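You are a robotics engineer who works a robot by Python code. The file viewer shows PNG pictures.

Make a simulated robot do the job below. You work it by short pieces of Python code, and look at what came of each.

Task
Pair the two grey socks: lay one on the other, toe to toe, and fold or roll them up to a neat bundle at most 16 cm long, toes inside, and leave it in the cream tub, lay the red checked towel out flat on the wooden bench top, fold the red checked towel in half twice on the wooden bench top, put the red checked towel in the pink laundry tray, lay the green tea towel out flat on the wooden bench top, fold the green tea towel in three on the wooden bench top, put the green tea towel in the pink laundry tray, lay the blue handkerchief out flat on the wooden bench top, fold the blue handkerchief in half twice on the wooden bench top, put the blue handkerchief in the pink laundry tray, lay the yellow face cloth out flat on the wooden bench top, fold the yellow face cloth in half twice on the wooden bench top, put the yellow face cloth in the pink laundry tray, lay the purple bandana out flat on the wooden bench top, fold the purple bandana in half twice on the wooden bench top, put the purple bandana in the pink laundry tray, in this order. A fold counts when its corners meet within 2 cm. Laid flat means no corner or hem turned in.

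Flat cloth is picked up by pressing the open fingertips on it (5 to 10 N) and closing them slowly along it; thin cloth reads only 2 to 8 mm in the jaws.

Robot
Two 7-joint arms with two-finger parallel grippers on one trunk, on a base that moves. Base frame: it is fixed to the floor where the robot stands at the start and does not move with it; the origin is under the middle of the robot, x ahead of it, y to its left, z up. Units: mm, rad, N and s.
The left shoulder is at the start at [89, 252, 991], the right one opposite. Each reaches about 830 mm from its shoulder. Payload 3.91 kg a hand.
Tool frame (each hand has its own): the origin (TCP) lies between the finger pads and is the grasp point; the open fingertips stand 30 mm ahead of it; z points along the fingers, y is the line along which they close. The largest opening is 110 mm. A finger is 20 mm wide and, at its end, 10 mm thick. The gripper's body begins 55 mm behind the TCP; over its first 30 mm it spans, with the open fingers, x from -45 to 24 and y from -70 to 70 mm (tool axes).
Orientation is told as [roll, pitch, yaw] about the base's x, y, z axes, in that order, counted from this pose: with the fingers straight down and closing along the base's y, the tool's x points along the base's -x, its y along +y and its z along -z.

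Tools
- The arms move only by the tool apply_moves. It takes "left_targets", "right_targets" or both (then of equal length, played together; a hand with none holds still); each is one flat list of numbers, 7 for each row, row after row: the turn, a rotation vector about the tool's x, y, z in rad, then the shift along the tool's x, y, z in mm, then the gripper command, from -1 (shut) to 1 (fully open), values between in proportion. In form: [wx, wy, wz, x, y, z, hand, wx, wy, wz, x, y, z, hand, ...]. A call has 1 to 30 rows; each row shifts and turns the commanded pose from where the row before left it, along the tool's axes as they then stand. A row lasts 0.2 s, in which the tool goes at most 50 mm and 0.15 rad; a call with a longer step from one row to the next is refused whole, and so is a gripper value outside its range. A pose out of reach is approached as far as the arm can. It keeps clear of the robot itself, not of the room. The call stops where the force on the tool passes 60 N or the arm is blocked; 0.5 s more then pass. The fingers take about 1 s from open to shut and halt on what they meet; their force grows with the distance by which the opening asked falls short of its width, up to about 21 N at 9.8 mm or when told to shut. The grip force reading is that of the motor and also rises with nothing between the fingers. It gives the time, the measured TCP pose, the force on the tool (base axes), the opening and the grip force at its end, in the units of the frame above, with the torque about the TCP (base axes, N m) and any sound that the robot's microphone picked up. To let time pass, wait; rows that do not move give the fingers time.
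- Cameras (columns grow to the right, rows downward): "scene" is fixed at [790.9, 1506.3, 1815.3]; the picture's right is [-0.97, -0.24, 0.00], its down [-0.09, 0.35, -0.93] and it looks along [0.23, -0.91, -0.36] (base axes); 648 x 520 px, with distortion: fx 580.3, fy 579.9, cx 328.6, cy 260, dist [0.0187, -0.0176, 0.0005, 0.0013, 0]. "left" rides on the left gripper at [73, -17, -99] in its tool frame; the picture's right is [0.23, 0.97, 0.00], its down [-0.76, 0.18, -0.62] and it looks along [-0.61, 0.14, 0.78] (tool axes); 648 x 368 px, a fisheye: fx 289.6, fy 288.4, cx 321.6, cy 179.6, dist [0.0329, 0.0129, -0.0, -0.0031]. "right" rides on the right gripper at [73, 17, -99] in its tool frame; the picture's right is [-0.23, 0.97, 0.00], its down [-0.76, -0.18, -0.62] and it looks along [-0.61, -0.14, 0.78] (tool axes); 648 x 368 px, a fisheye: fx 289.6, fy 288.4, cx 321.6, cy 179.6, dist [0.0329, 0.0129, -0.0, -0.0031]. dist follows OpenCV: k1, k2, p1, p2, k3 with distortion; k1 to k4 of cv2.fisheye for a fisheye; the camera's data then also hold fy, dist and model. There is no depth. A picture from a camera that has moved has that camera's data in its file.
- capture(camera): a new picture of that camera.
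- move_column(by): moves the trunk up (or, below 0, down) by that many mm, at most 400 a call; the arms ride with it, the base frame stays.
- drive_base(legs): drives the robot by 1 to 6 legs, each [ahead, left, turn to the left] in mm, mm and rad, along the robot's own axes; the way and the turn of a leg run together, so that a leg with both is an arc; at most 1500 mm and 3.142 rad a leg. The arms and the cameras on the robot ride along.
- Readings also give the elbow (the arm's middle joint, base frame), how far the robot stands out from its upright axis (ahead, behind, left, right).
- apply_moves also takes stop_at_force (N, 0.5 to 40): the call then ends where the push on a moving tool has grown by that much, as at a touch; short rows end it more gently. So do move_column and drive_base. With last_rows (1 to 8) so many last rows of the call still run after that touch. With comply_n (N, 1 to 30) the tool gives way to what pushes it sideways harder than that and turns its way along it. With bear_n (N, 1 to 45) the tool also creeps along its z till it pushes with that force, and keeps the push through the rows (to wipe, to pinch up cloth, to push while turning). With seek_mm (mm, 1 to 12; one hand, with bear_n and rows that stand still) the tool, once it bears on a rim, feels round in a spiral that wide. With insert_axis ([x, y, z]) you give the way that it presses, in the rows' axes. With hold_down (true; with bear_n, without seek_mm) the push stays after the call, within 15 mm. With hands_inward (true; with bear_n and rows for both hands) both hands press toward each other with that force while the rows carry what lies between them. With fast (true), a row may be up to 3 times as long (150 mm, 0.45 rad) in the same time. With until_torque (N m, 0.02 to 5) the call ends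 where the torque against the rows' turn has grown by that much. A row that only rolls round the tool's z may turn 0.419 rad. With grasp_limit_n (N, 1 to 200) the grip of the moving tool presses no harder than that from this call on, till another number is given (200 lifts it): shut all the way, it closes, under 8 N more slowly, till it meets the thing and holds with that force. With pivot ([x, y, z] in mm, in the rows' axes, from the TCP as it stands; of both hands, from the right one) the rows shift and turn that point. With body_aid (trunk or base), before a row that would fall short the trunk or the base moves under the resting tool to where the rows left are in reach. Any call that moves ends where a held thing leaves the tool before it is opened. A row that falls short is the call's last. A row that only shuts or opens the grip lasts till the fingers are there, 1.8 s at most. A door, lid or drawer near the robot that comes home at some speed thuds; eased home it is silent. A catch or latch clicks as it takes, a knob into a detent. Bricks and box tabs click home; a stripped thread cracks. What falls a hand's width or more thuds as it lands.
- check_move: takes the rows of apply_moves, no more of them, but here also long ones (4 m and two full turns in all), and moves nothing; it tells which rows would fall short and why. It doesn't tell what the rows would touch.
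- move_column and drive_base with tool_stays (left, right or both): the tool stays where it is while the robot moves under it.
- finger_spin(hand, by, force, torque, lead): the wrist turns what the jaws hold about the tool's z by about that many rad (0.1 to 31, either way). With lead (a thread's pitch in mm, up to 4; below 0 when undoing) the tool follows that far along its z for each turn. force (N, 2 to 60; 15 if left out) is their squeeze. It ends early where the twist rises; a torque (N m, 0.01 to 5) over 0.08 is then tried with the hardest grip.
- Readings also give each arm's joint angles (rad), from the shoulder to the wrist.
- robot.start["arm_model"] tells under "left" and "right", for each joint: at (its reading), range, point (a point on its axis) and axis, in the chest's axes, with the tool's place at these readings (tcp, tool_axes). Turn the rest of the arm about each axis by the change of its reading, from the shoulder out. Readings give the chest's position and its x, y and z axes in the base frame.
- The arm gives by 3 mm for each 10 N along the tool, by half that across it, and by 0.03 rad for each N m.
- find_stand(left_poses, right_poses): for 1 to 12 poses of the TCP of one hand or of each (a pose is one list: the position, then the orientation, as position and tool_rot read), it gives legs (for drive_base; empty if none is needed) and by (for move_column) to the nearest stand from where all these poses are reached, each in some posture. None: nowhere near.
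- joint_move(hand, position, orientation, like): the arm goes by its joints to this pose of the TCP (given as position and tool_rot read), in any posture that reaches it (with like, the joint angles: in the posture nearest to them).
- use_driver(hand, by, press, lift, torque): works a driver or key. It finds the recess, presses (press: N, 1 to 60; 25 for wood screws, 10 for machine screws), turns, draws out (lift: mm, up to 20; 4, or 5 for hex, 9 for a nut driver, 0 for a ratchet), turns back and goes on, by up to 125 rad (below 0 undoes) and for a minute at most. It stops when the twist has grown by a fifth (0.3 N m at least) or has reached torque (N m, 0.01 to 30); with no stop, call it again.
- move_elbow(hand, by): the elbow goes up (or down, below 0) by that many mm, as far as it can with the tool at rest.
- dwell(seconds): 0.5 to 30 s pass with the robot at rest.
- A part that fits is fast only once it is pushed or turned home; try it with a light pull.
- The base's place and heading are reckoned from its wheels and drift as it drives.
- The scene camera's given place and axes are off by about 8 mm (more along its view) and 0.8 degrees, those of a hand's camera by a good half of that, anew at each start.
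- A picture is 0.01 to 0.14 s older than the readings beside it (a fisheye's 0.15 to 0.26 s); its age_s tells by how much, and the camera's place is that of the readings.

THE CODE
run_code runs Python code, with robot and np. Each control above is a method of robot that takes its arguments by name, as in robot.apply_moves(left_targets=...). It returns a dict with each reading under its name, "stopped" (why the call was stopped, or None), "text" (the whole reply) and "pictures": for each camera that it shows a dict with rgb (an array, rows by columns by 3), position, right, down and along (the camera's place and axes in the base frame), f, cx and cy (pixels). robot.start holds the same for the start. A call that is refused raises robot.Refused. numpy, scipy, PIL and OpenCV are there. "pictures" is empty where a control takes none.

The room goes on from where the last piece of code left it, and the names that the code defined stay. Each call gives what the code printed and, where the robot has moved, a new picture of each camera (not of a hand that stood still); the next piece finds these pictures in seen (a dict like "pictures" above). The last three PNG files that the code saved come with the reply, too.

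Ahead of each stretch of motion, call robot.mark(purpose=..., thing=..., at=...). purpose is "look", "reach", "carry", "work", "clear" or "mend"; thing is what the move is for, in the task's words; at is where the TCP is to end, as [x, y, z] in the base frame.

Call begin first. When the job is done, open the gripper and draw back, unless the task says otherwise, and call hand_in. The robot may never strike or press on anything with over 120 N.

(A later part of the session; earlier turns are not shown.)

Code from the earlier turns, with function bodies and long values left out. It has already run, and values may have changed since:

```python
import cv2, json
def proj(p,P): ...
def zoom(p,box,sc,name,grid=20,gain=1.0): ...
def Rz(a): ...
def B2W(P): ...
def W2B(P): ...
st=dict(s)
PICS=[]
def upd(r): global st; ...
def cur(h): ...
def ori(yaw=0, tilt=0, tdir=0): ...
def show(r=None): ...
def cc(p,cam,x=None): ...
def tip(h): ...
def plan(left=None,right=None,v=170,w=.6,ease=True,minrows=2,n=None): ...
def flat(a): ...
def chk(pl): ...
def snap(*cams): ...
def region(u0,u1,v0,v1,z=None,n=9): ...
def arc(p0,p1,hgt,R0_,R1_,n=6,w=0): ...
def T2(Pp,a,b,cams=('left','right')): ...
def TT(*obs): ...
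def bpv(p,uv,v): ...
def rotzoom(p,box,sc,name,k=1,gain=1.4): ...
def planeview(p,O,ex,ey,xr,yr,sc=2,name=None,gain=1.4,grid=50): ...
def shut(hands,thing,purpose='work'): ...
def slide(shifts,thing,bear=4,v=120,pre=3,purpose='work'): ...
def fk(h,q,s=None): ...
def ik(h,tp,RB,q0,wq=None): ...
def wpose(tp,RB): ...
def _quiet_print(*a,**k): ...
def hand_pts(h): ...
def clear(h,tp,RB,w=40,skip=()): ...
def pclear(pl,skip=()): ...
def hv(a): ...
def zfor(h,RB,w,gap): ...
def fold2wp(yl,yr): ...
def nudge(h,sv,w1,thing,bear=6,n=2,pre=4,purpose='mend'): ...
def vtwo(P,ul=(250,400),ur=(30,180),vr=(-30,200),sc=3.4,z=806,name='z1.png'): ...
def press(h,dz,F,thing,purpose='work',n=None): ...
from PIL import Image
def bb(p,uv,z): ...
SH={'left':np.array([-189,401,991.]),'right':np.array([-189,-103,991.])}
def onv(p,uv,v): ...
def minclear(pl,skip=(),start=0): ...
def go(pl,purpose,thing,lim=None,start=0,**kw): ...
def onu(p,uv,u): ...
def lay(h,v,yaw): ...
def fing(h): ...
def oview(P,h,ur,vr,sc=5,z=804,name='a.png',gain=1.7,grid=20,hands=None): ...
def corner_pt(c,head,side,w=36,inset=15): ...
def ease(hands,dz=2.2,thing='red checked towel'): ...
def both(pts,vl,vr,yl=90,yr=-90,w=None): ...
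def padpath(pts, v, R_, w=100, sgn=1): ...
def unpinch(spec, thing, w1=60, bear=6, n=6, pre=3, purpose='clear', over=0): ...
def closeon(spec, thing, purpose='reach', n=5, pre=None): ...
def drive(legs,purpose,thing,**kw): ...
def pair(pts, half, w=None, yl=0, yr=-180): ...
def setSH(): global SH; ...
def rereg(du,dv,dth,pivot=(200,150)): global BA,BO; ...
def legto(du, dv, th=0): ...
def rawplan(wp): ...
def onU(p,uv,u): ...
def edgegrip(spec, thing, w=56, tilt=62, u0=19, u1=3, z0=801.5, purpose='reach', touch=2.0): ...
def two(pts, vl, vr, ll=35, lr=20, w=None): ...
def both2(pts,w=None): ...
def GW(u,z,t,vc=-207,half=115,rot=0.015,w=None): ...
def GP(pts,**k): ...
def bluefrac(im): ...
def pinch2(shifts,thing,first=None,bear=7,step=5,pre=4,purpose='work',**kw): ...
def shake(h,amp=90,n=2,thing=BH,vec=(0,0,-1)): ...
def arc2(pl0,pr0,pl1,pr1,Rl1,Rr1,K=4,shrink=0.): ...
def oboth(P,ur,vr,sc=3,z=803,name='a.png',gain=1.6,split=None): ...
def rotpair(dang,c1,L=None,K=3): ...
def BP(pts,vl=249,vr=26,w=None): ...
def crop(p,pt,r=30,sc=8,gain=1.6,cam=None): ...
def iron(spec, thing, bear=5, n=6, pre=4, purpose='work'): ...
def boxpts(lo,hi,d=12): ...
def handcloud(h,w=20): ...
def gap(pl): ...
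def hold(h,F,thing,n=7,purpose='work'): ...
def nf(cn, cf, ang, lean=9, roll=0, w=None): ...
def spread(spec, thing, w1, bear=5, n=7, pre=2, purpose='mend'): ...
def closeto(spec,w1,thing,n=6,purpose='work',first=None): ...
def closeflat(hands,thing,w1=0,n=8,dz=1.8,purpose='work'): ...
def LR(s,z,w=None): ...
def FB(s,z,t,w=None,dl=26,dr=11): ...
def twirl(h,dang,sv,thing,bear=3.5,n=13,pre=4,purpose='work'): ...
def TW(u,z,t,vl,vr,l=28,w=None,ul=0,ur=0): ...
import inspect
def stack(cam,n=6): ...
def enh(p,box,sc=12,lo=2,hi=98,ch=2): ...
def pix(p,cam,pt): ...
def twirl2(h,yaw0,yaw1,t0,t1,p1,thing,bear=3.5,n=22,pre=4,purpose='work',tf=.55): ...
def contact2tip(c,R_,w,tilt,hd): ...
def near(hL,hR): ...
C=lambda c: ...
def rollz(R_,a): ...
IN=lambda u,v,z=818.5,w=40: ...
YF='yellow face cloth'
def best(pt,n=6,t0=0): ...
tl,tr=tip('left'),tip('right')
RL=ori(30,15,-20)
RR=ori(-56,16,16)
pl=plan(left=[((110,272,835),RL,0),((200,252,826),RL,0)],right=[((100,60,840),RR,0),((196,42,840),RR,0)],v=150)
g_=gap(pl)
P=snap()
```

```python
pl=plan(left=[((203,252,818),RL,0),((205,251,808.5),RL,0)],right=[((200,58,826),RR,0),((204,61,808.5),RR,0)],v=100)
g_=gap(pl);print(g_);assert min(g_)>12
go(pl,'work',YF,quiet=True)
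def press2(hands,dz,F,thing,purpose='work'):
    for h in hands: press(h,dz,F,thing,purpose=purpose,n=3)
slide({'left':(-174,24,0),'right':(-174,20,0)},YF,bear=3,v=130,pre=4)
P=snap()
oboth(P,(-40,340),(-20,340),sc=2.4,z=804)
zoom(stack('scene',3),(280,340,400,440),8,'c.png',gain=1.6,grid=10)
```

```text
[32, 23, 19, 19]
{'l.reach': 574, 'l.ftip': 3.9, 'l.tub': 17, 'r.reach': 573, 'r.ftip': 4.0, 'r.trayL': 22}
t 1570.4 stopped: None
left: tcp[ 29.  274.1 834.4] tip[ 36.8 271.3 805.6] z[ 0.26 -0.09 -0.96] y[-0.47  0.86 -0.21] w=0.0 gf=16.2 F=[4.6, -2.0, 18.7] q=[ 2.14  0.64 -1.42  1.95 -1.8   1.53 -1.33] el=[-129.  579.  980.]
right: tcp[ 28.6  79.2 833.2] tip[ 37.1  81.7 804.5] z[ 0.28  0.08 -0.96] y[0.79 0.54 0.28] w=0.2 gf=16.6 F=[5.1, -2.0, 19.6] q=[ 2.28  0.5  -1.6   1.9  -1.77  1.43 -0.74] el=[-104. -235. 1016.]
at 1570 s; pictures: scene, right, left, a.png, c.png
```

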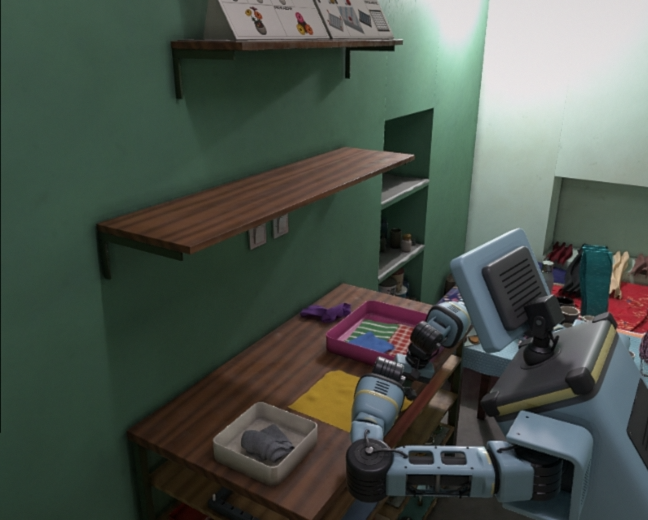

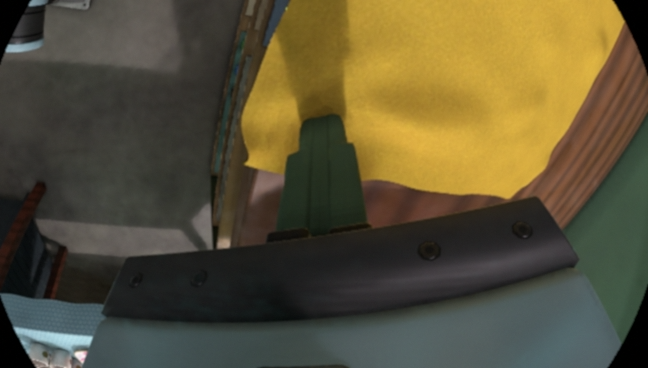

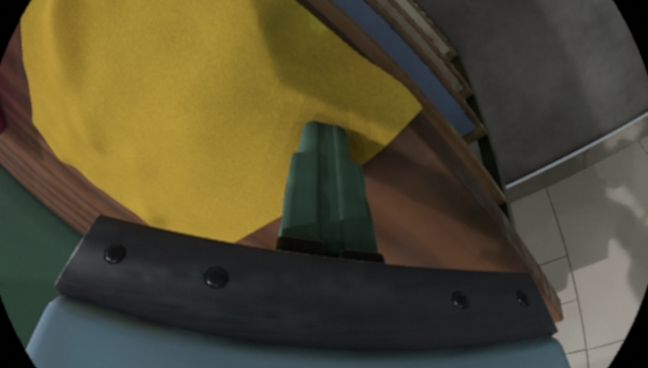

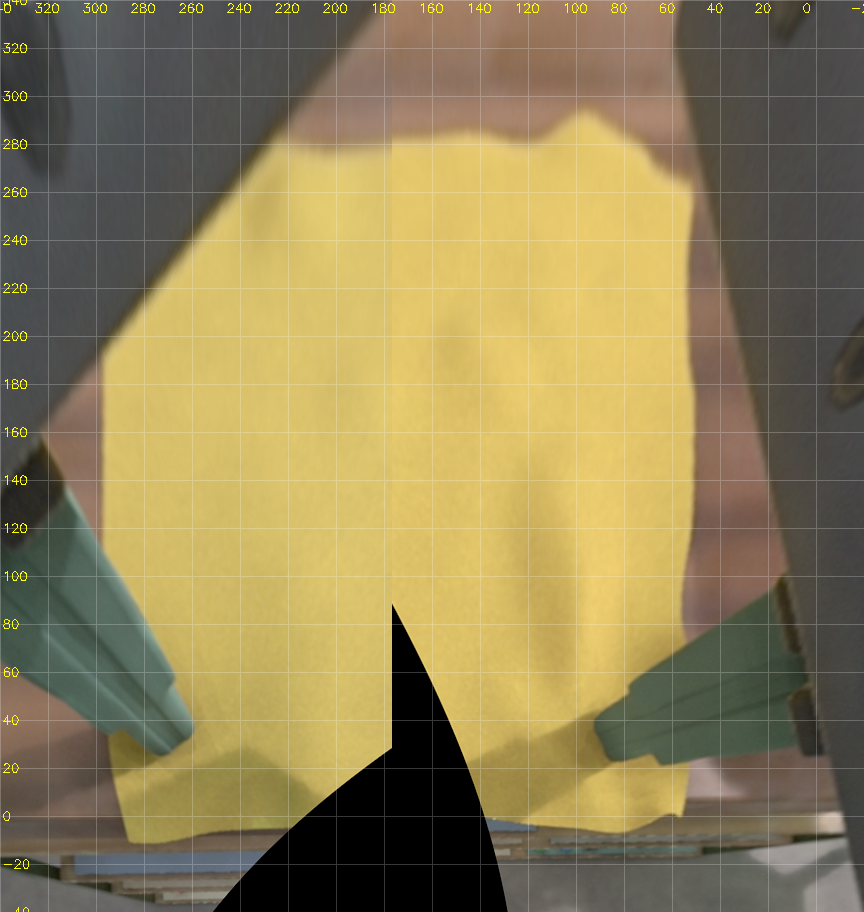

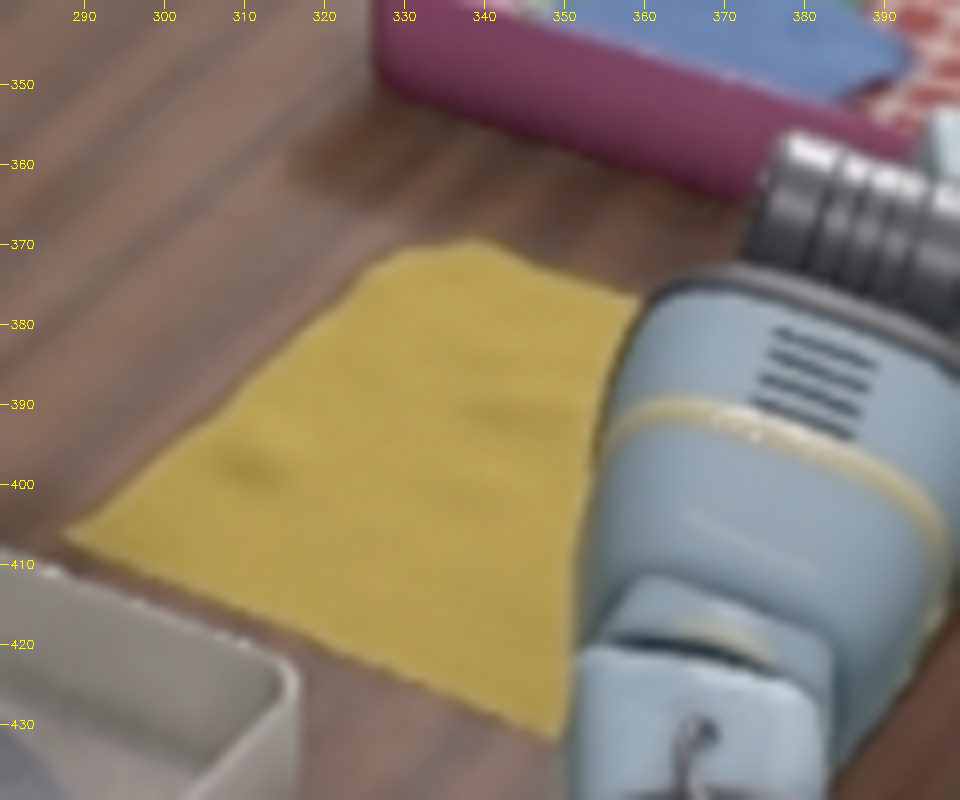

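```python
T={s['time_s']:o for o,s in PICS[-14:]};print(list(T))
ims=[crop(T[1549.2]['right'],(555,75,810),r=35,sc=7,cam='right'),crop(T[1553.7]['right'],(555,75,810),r=35,sc=7,cam='right'),crop(T[1561.3]['right'],(415,45,808),r=35,sc=7,cam='right'),
 crop(T[1566.3]['right'],(415,45,808),r=35,sc=7,cam='right'),crop(stack('right',4),(265,65,806),r=35,sc=7,cam='right'),crop(PICS[221][0]['right'],(550,-190,810),r=35,sc=7,cam='right')]
Image.fromarray(np.vstack([np.hstack(ims[:3]),np.hstack(ims[3:])])).save('a.png')
```

```text
[1521.3, 1523.8, 1526.8, 1528.8, 1534.9, 1538.3, 1541.4, 1545.3, 1549.2, 1553.7, 1561.3, 1564.3, 1566.3, 1570.4]
at 1570 s; pictures: a.png
```

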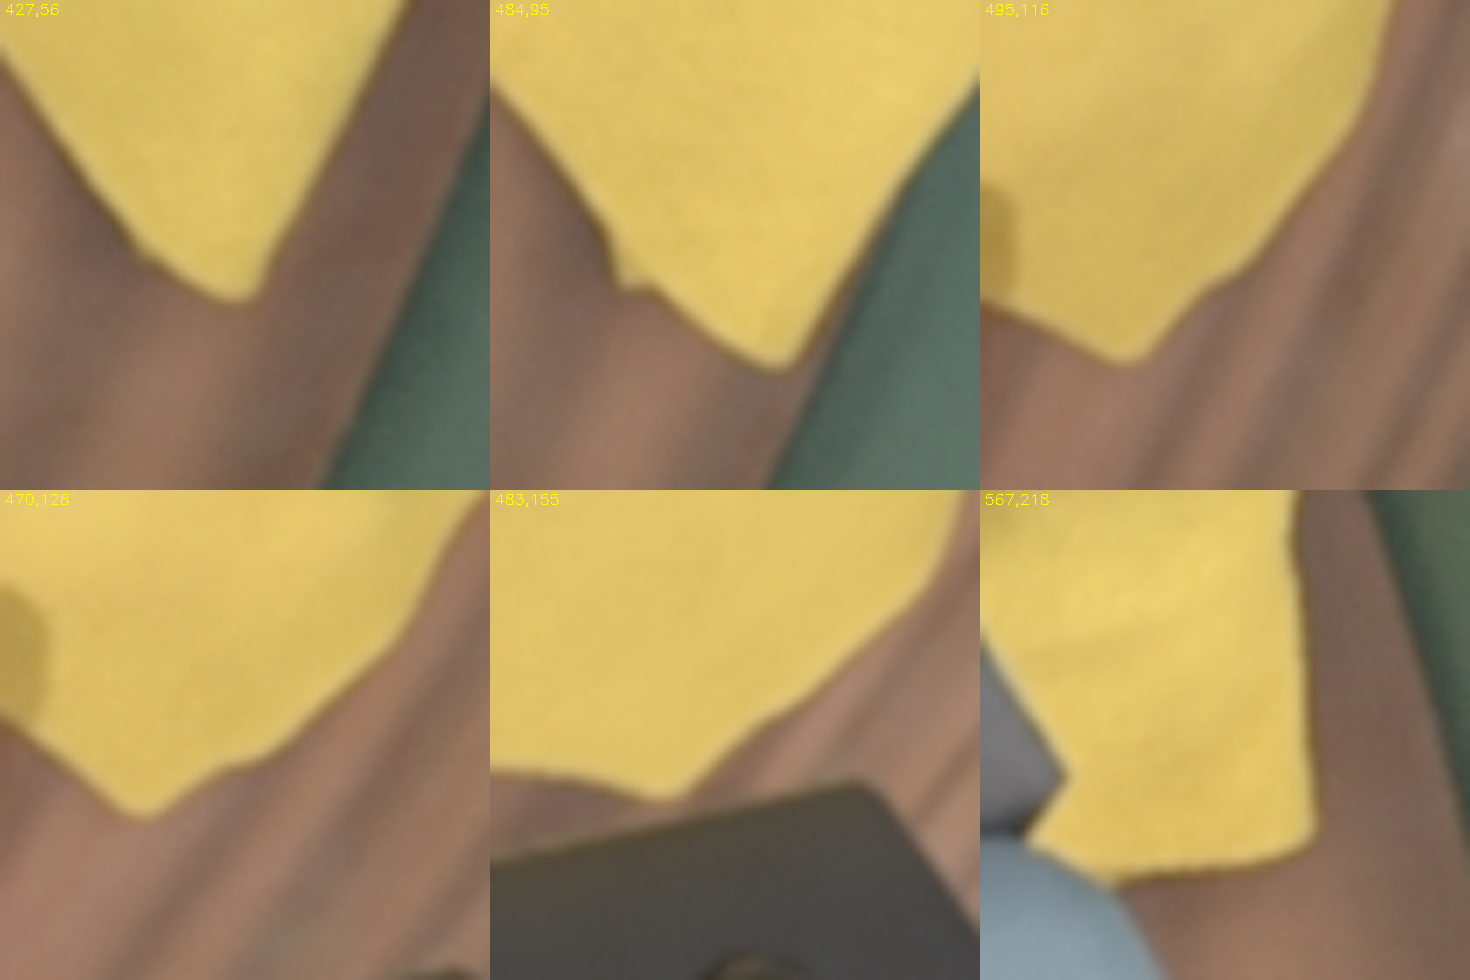

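```python
import linecache
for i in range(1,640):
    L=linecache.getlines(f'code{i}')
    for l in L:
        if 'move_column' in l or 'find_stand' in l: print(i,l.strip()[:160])
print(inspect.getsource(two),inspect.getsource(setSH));print(SH,{k:st[k] for k in st if 'trunk' in k or 'chest' in k})
for t,l in((54,10),(50,10),(50,0)):
    a,b=TW(-6,800,t,272,70,l=l,w=48);a0,b0=TW(-20,835,t-12,272,70,l=l+5,w=40)
    pl=plan(left=[a0,a],right=[b0,b]);print(t,l,minclear(pl,start=pl['N']-1),gap(pl)[-1],chk(pl)[:400])
```

```text
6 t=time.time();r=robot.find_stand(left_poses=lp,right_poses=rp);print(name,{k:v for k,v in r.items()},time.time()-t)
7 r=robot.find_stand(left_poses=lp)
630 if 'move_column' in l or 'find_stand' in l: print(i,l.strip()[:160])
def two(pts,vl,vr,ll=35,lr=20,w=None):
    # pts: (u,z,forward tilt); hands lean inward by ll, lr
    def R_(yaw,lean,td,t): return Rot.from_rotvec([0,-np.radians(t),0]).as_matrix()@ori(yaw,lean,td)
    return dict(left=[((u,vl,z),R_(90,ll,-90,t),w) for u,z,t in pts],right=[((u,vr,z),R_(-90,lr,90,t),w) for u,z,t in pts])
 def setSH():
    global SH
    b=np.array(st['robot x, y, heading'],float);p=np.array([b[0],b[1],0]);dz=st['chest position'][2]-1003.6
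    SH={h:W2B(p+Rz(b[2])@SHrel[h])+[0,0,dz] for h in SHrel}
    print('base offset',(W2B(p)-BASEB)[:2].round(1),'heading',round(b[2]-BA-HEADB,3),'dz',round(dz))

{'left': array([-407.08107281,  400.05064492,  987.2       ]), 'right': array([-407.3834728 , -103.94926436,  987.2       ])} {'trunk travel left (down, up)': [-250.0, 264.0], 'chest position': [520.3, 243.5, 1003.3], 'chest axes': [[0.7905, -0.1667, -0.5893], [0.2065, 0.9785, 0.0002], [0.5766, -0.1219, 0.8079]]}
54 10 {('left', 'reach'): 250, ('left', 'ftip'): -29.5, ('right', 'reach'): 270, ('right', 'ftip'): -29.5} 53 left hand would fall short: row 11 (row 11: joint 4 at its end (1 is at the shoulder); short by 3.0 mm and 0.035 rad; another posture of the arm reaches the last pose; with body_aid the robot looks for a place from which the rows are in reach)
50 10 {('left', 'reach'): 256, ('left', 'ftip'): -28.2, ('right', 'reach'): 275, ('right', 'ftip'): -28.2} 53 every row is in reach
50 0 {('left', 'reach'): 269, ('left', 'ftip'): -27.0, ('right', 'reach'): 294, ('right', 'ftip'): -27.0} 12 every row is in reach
at 1570 s; pictures: scene
```

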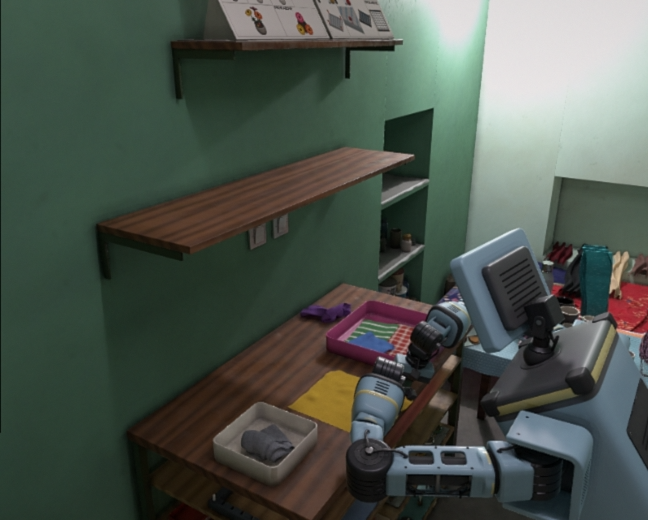

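```python
def eg_pre(spec,w=54,tilt=50,u0=20,z0=803,via=None,v=130,wv=.68):
    c,s=np.cos(np.radians(tilt)),np.sin(np.radians(tilt));wp={}
    for h,(vv,hd,ue) in spec.items():
        R_=ori((90 if h=='left' else -90)+hd,tilt,hd);up=np.array([ue-6+u0,vv,z0+6]);cen=up-w/2*(c*hv(hd)+[0,0,s])
        wp[h]=list((via or {}).get(h,[]))+[(cen+[-16,0,34],R_,w),(cen+[-12,0,9],R_,w),(cen,R_,w)]
    return plan(**wp,v=v,w=wv)
def eg_close(spec,thing,w=54,tilt=50,u1=3,purpose='reach',touch=2.0):
    c,s=np.cos(np.radians(tilt)),np.sin(np.radians(tilt))
    for h in spec: press(h,9,touch,thing,purpose=purpose,n=3)
    sh={}
    for h,(vv,hd,ue) in spec.items():
        t=tip(h);sh[h]=(ue-6+u1-t[0],0,w/2*s-1.2)
    closeon(sh,thing,purpose=purpose,n=6)
spec={'left':(270,-6,6),'right':(72,6,8)}
pl=eg_pre(spec,via={'left':[((30,273,835),ori(50,25,-14),25)],'right':[((30,76,835),ori(-66,26,12),25)]})
g_=gap(pl);print(g_);assert min(g_)>10
go(pl,'reach',YF,lim=dict(ftip=-70,bench=2))
P=snap()
oboth(P,(-40,340),(-20,340),sc=2.4,z=803)
Image.fromarray(np.hstack([cv2.resize(P[h]['rgb'][0:240,170:470],None,fx=2.6,fy=2.6) for h in('left','right')])).save('b.png')
```

```text
[21, 16, 12, 7, 10, 11, 14, 18, 21, 22, 22, 22]
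Traceback (most recent call last):
  File "code631", line 16, in <module>
    g_=gap(pl);print(g_);assert min(g_)>10
                                ^^^^^^^^^^
AssertionError
at 1570 s; pictures: none, as the robot has not moved
```

```python
spec={'left':(270,-7,6),'right':(72,7,8)}
pl=eg_pre(spec,via={'left':[((30,278,835),ori(48,26,-26),25)],'right':[((30,68,835),ori(-64,26,24),25)]})
g_=gap(pl);print(g_);assert min(g_)>12
go(pl,'reach',YF,lim=dict(ftip=-70,bench=2))
P=snap()
oboth(P,(-40,340),(-20,340),sc=2.4,z=803)
Image.fromarray(np.hstack([cv2.resize(P[h]['rgb'][0:240,170:470],None,fx=2.6,fy=2.6) for h in('left','right')])).save('b.png')
```

```text
[24, 30, 38, 38, 35, 31, 28, 25, 25, 25, 25]
{'l.reach': 399, 'l.ftip': -41.0, 'r.trayN': 57, 'r.reach': 414, 'r.ftip': -41.0, 'r.trayL': 56}
rows 11
t 1573.0 stopped: None
left: tcp[-21.9 276.3 800.7] tip[  0.7 273.5 781.3] z[ 0.76 -0.09 -0.65] y[-0.64  0.08 -0.76] w=55.1 gf=1.8 F=[-1.6, -0.4, 6.1] q=[ 1.86  0.73 -1.5   2.44 -2.72  1.62 -0.07] el=[-157.  602.  904.]
right: tcp[-20.7  65.9 800.6] tip[  1.9  68.6 781. ] z[ 0.75  0.09 -0.65] y[0.65 0.09 0.76] w=54.1 gf=0.5 F=[0.0, 0.0, 2.9] q=[ 2.13  0.56 -1.76  2.37 -2.62  1.59  0.17] el=[-114. -252.  966.]
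at 1573 s; pictures: scene, right, left, a.png, b.png
```

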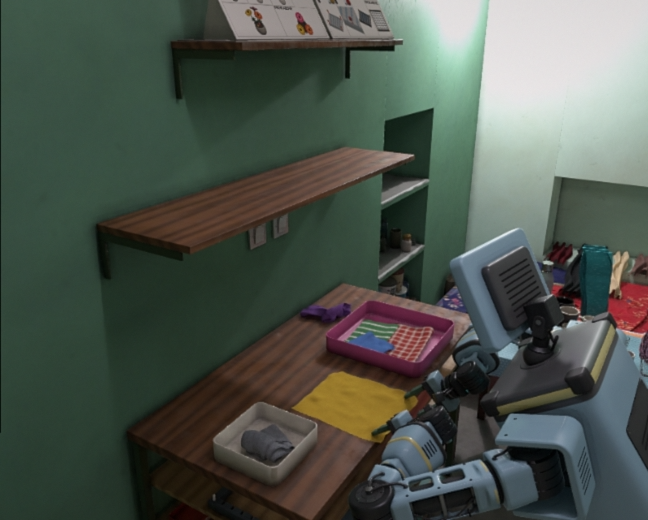

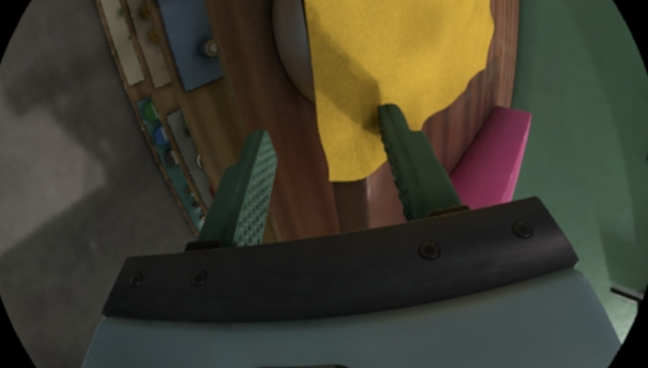

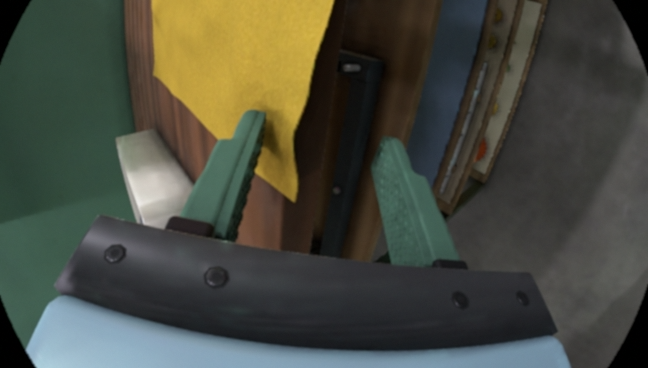

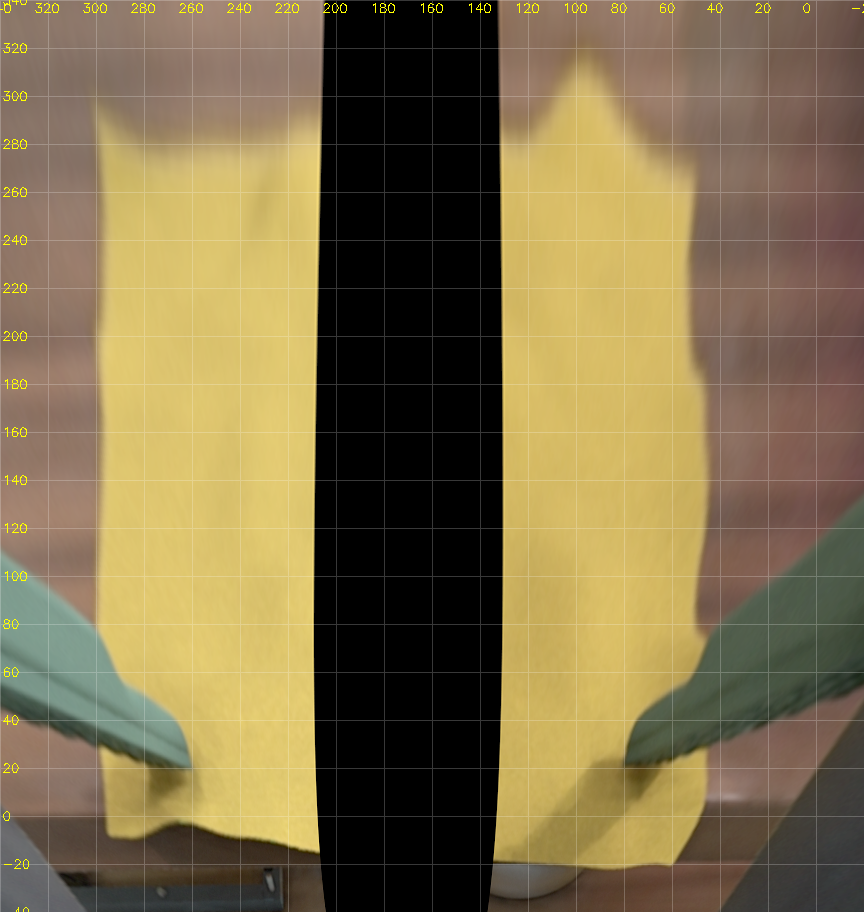

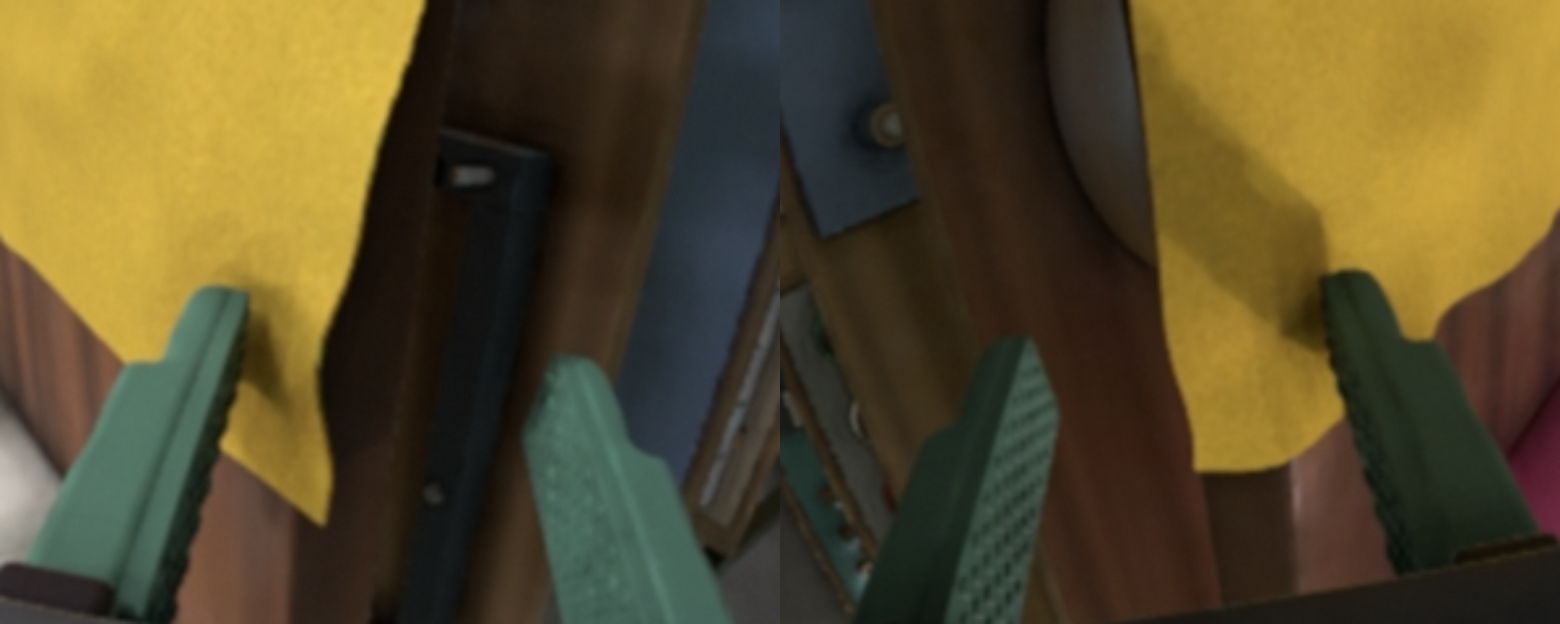

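```python
closeon({'left':(1.5,-2,20.2),'right':(2.5,2,19.8)},YF,n=6)
P=snap('left','right')
Image.fromarray(np.hstack([cv2.resize(P[h]['rgb'][0:240,170:470],None,fx=2.6,fy=2.6) for h in('left','right')])).save('b.png')
vl,vr=tip('left')[1],tip('right')[1]
def HH(u,z,t,hd=7,w=0,dl=0,dr=0,ul=0,ur=0): return ((u+ul,vl+dl,z),ori(90-hd,t,-hd),w),((u+ur,vr+dr,z),ori(-90+hd,t,hd),w)
def pl2(L,**kw): return plan(left=[a for a,b in L],right=[b for a,b in L],**kw)
for u,z,t in((300,1085,45),(320,1080,55),(280,1085,40)):
    pl=pl2([HH(30,880,48),HH(150,1040,46),HH(u,z,t)]);print(u,z,t,minclear(pl,start=3),gap(pl)[-1],chk(pl)[:300])
```

```text
t 1579.7 stopped: None
left: tcp[-19.6 275.4 822.7] tip[  3.2 272.7 803.4] z[ 0.76 -0.09 -0.64] y[-0.64  0.08 -0.77] w=1.7 gf=20.8 F=[2.5, 0.5, 10.1] q=[ 1.9   0.71 -1.46  2.44 -2.66  1.66 -0.08] el=[-151.  600.  913.]
right: tcp[-17.6  68.8 818.1] tip[  5.   71.5 798.6] z[ 0.75  0.09 -0.65] y[0.65 0.08 0.76] w=6.6 gf=3.1 F=[1.1, -0.8, 4.1] q=[ 2.16  0.56 -1.72  2.37 -2.57  1.61  0.15] el=[-112. -250.  975.]
300 1085 45 {('left', 'reach'): 617, ('right', 'reach'): 628} 21 every row is in reach
320 1080 55 {('left', 'reach'): 599, ('right', 'reach'): 610} 26 every row is in reach
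280 1085 40 {('left', 'reach'): 618, ('right', 'reach'): 628} 18 every row is in reach
at 1580 s; pictures: scene, right, left, b.png
```

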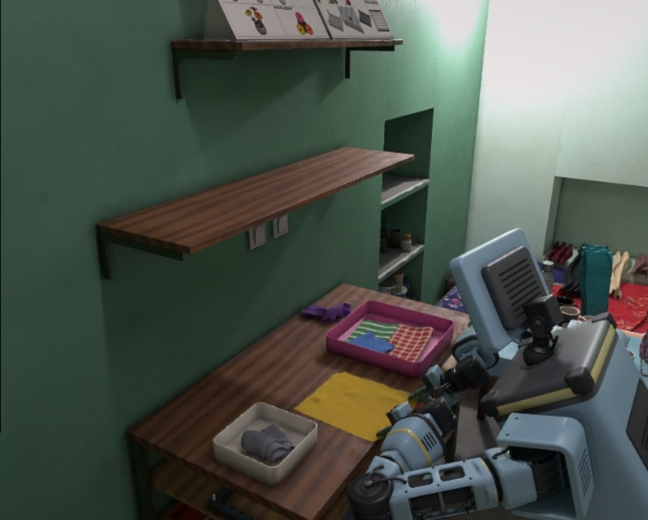

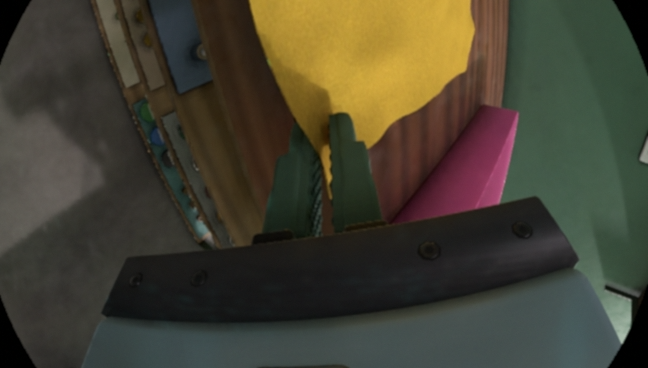

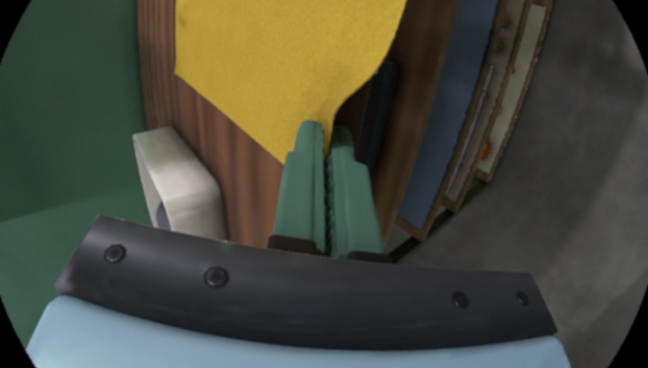

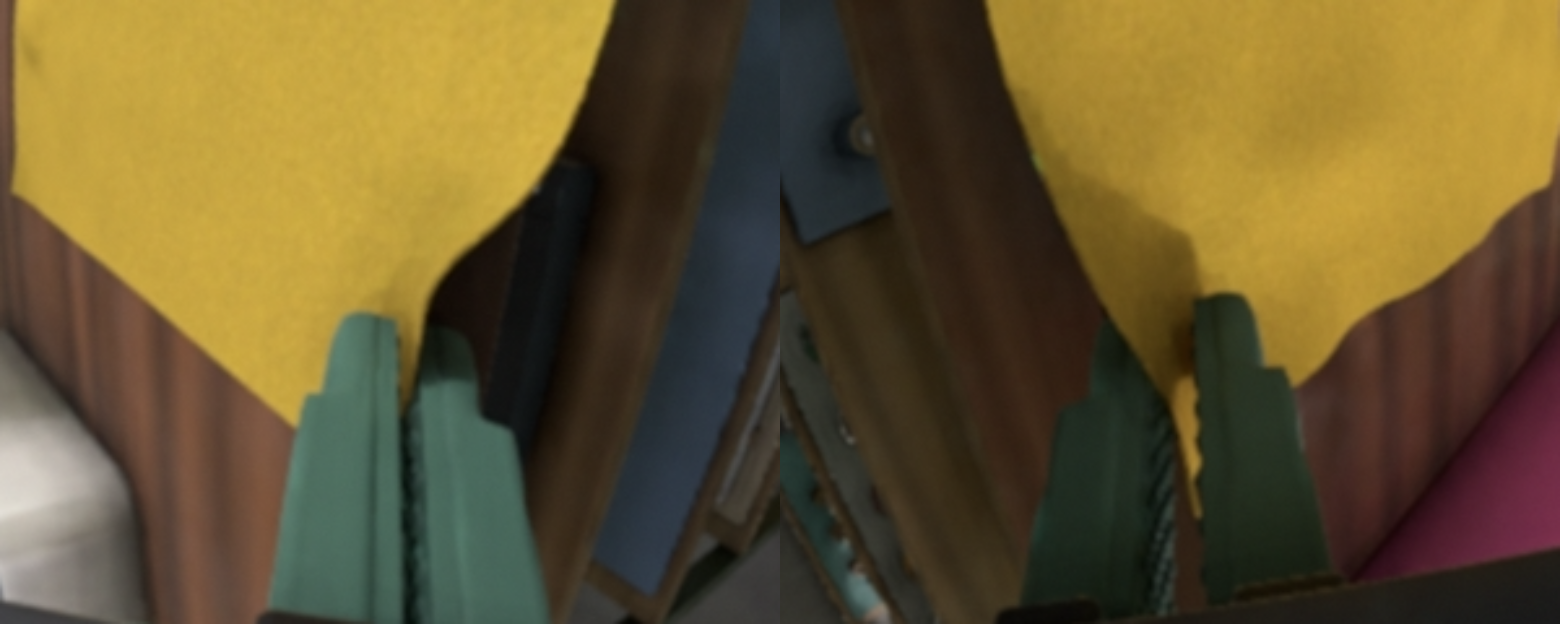

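```python
a={}
for h,d in(('left',(-3,0,2.5)),('right',(-3,0,6))):
    dd=cur(h)[1].T@np.array(d,float)/2;a[h+'_targets']=flat([[0,0,0,*dd,-1]]*2+[[0]*6+[-1]])
robot.mark(purpose='reach',thing=YF,at=flat(B2W(cur('left')[0]+[-3,0,2.5])));upd(robot.apply_moves(**a));show()
P=snap('left','right')
Image.fromarray(np.hstack([cv2.resize(P[h]['rgb'][0:240,170:470],None,fx=2.6,fy=2.6) for h in('left','right')])).save('b.png')
```

```text
t 1580.5 stopped: None
left: tcp[-22.9 274.7 822.4] tip[ -0.2 272.1 803. ] z[ 0.76 -0.09 -0.65] y[-0.64  0.08 -0.76] w=1.7 gf=20.6 F=[1.4, -1.0, 6.5] q=[ 1.9   0.71 -1.45  2.45 -2.65  1.67 -0.08] el=[-153.  597.  917.]
right: tcp[-21.4  68.  823.7] tip[  1.1  70.8 804.1] z[ 0.75  0.09 -0.65] y[0.65 0.09 0.76] w=1.9 gf=20.2 F=[0.2, 0.3, -0.3] q=[ 2.17  0.56 -1.71  2.38 -2.55  1.62  0.15] el=[-115. -255.  979.]
at 1581 s; pictures: scene, right, left, b.png
```

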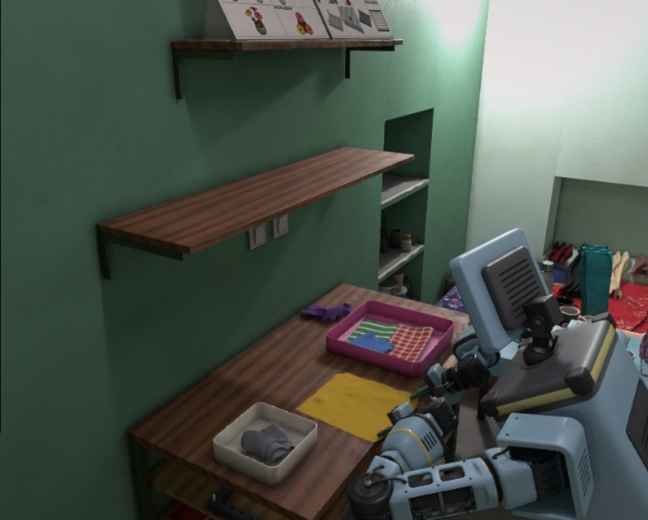

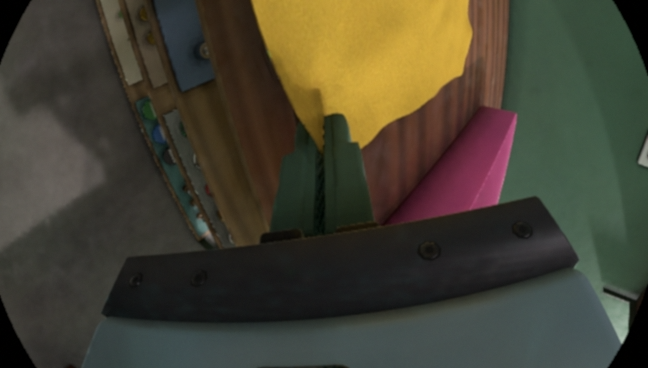

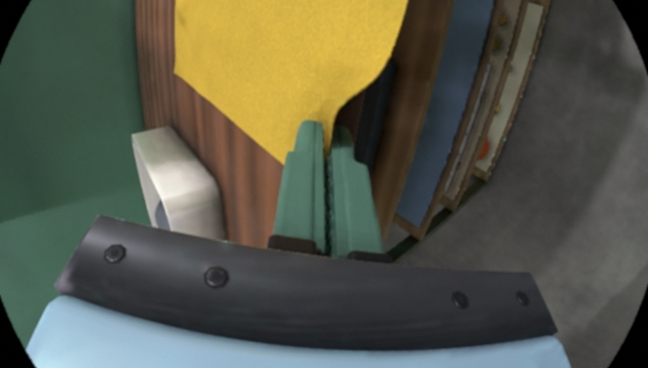

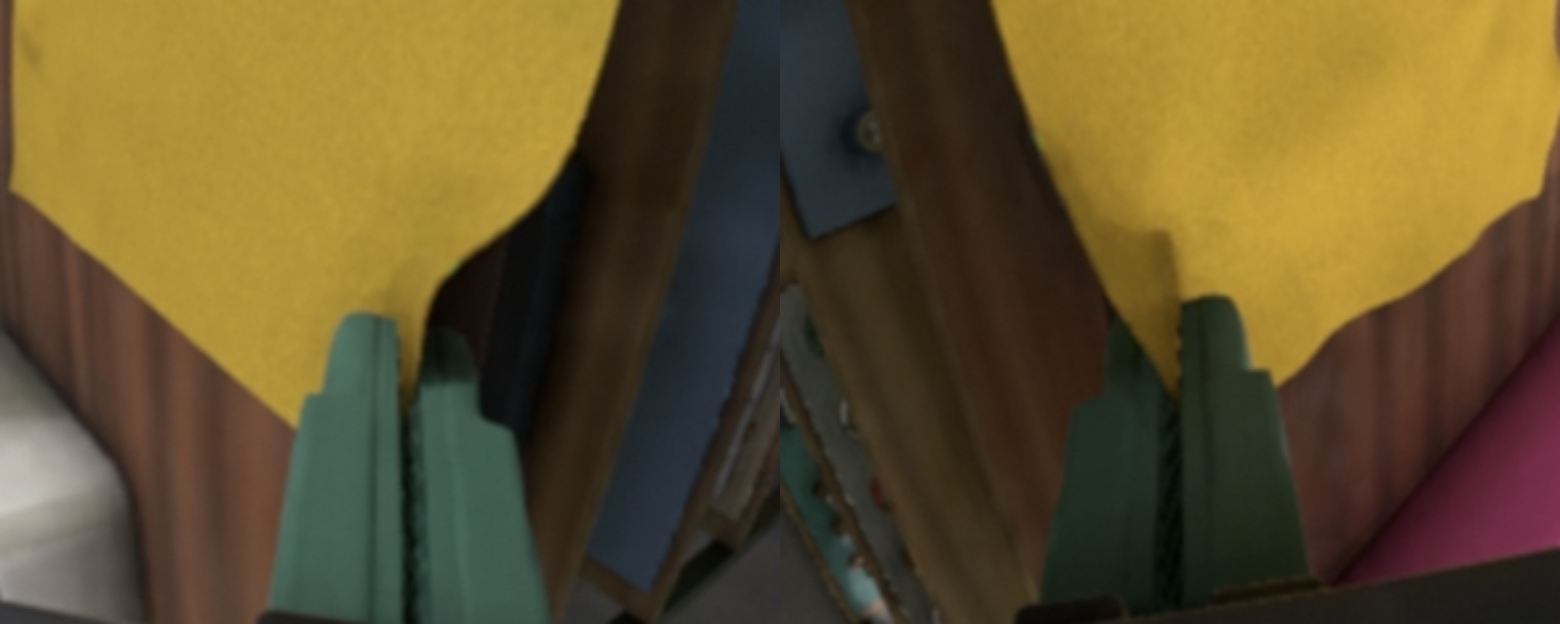

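```python
vl,vr=tip('left')[1],tip('right')[1]
pl=pl2([HH(8,850,50),HH(90,985,48),HH(200,1070,46),HH(295,1092,47)],v=190)
go(pl,'work',YF)
upd(robot.dwell(seconds=.6))
P=snap()
zoom(stack('scene',3),(270,270,400,420),6,'c.png',gain=1.6,grid=10)
```

```text
{'l.reach': 608, 'l.ftip': 4.2, 'r.reach': 619, 'r.ftip': 5.0}
rows 14
t 1583.8 stopped: None
left: tcp[ 276.5  271.6 1104.8] tip[ 298.1  268.8 1084.1] z[ 0.72 -0.09 -0.69] y[-0.68  0.09 -0.72] w=1.6 gf=20.7 F=[-0.5, -0.3, 0.5] q=[ 2.47  0.16 -1.16  0.79 -2.08  1.36 -1.11] el=[ -94.  430. 1092.]
right: tcp[ 274.7   67.2 1112.6] tip[ 296.5   69.8 1092.1] z[ 0.72  0.09 -0.68] y[0.68 0.08 0.73] w=1.9 gf=20.8 F=[0.1, 0.6, -0.4] q=[ 2.56  0.08 -1.36  0.7  -1.92  1.28 -1.06] el=[-103. -101. 1112.]
at 1585 s; pictures: scene, right, left, c.png
```

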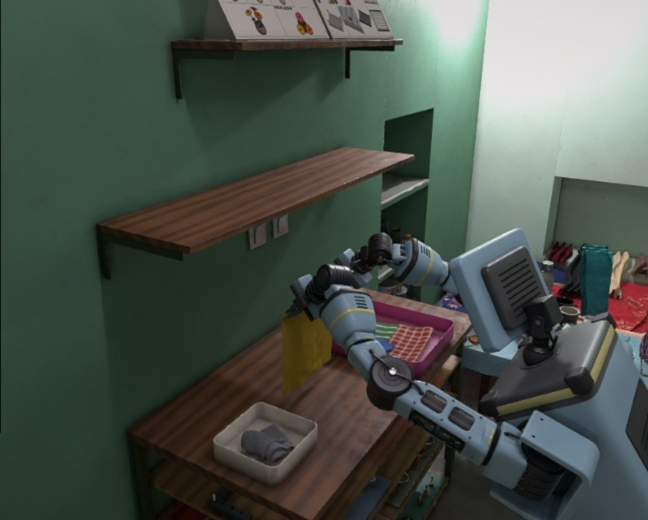

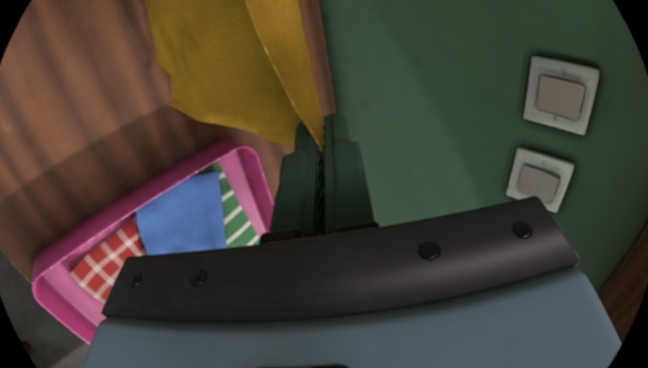

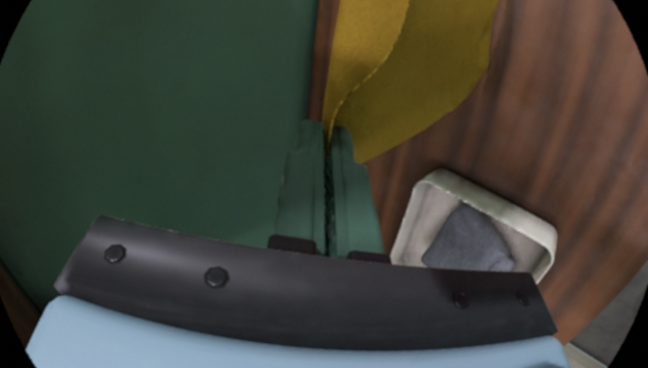

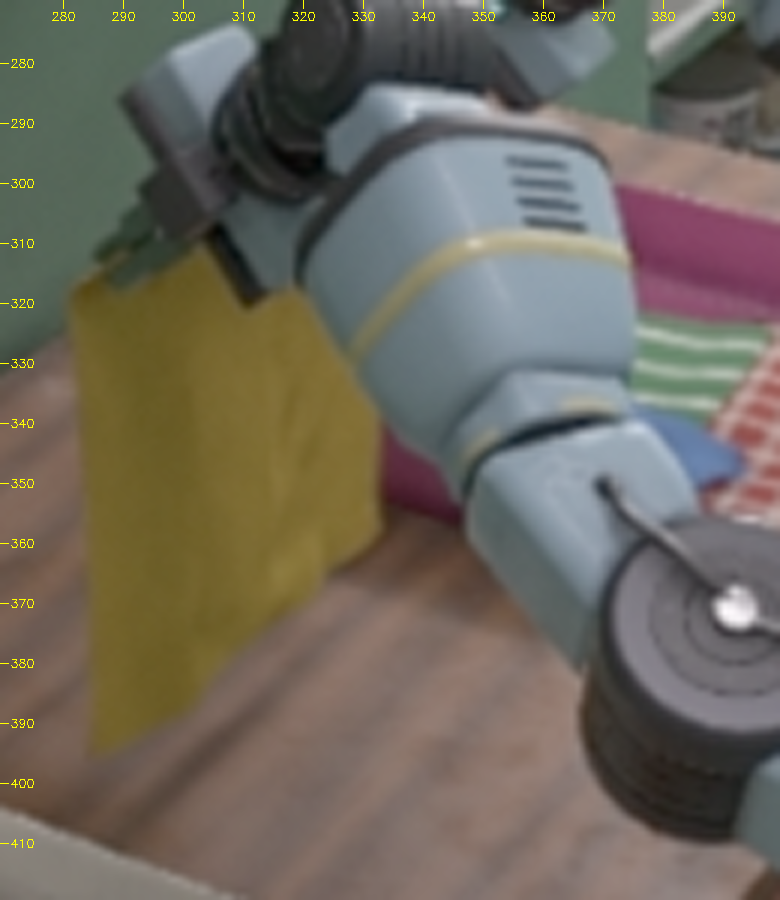

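```python
pr_=stack('right',5);pl_=stack('left',5);ps_=stack('scene',5)
zoom(pr_,(130,0,330,160),5,'a.png',gain=2.2,grid=10)
zoom(pl_,(320,0,520,180),5,'b.png',gain=2.2,grid=10)
print(W2B(pr_['position']),W2B(pl_['position']))
for z in (815,830,845): print(z,bb(cc(pr_,'right'),(170,105),z),bb(cc(pr_,'right'),(171,75),z),bb(cc(pr_,'right'),(157,60),z),bb(cc(pl_,'left'),(358,163),z))
print([onv(cc(ps_,'scene'),(333,357),v_) for v_ in(10,30)],onv(cc(ps_,'scene'),(284.5,395.5),275))
```

```text
[ 207.22362807  133.23869553 1192.4       ] [ 208.82308036  207.37297743 1186.5       ]
815 [300.  56. 815.] [314.  92. 815.] [302. 116. 815.] [450. 443. 815.]
830 [296.  59. 830.] [309.  94. 830.] [298. 117. 830.] [440. 433. 830.]
845 [292.  62. 845.] [305.  95. 845.] [295. 117. 845.] [430. 423. 845.]
[array([270.,  10., 863.]), array([260.,  30., 877.])] [289. 275. 878.]
at 1586 s; pictures: a.png, b.png
```

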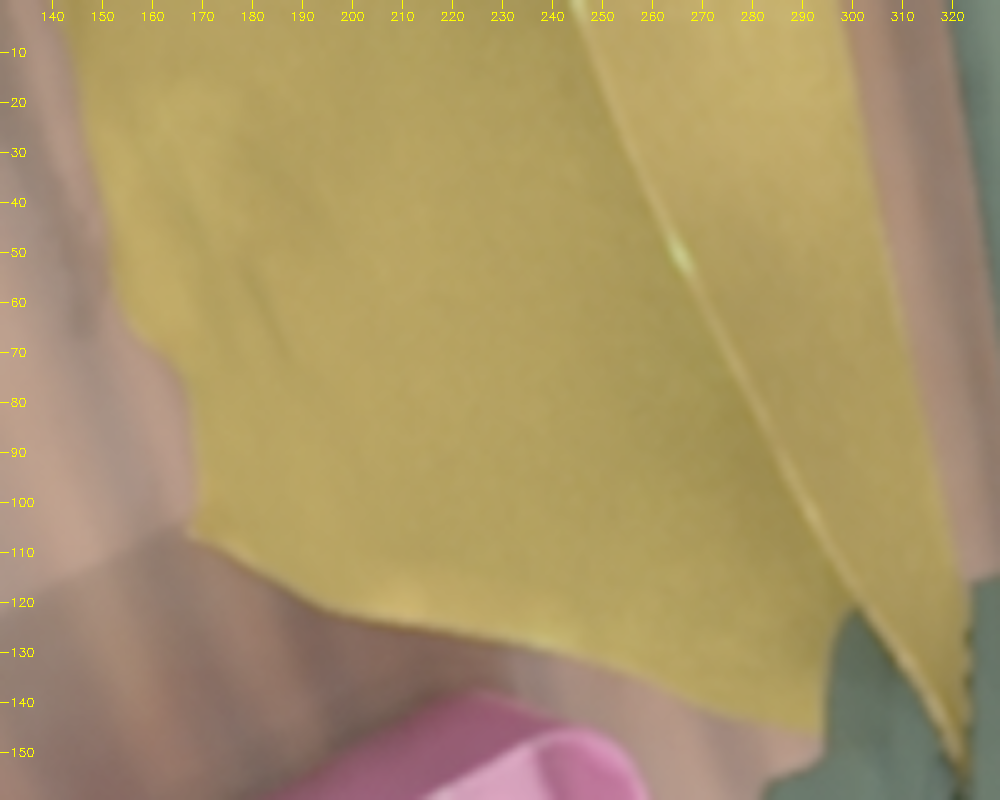

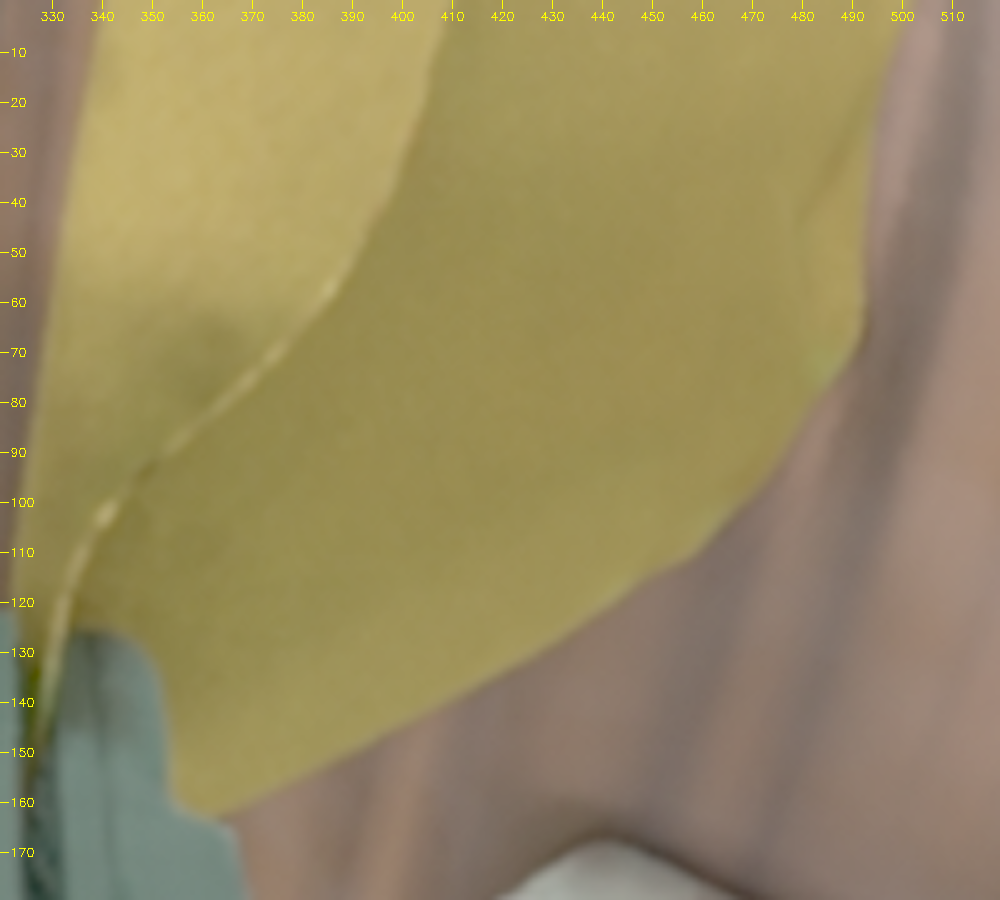

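```python
from scipy.optimize import least_squares
S=cc(ps_,'scene')
def sproj(pt,x): 
    q=Rz(x[3])@(np.array(pt,float)-[200,150,800])+[200,150,800]+x[:3];return proj(S,B2W(np.array([q])))[0]
K=[((282,297,805),(287.5,406.3)),((445,263,808),(250.5,383.5)),((156,265,803),(331,416)),((298,269,1084),(287,314.5))]
r=least_squares(lambda x:np.r_[np.concatenate([sproj(p,x)-uv for p,uv in K]),x[:3]/60,(x[3]+.04)*50],np.zeros(4));print(r.x,r.fun.round(1));XS=r.x
def tri_s(uvs,p,cam,uv,x0):
    q=cc(p,cam);r=least_squares(lambda X:np.r_[sproj(X,XS)-uvs,(proj(q,B2W(np.array([X])))[0]-uv)*.5],x0);return r.x.round(),r.fun.round(1)
print(tri_s((333,357),pr_,'right',(167,106),[300,57,830]),tri_s((284.5,395.5),pl_,'left',(458,111),[330,290,830]))
```

```text
[ 11.37519494 -56.09614228   5.51899791  -0.06593048] [ 0.5  0.5 -0.6  0.3  0.5 -0.8 -0.4  0.1  0.2 -0.9  0.1 -1.3]
(array([282.,  61., 849.]), array([-3.5, -0.4, -1.7,  1.9])) (array([306., 290., 833.]), array([-2.3, -0.9,  2.1, -0.1]))
at 1586 s; pictures: none, as the robot has not moved
```

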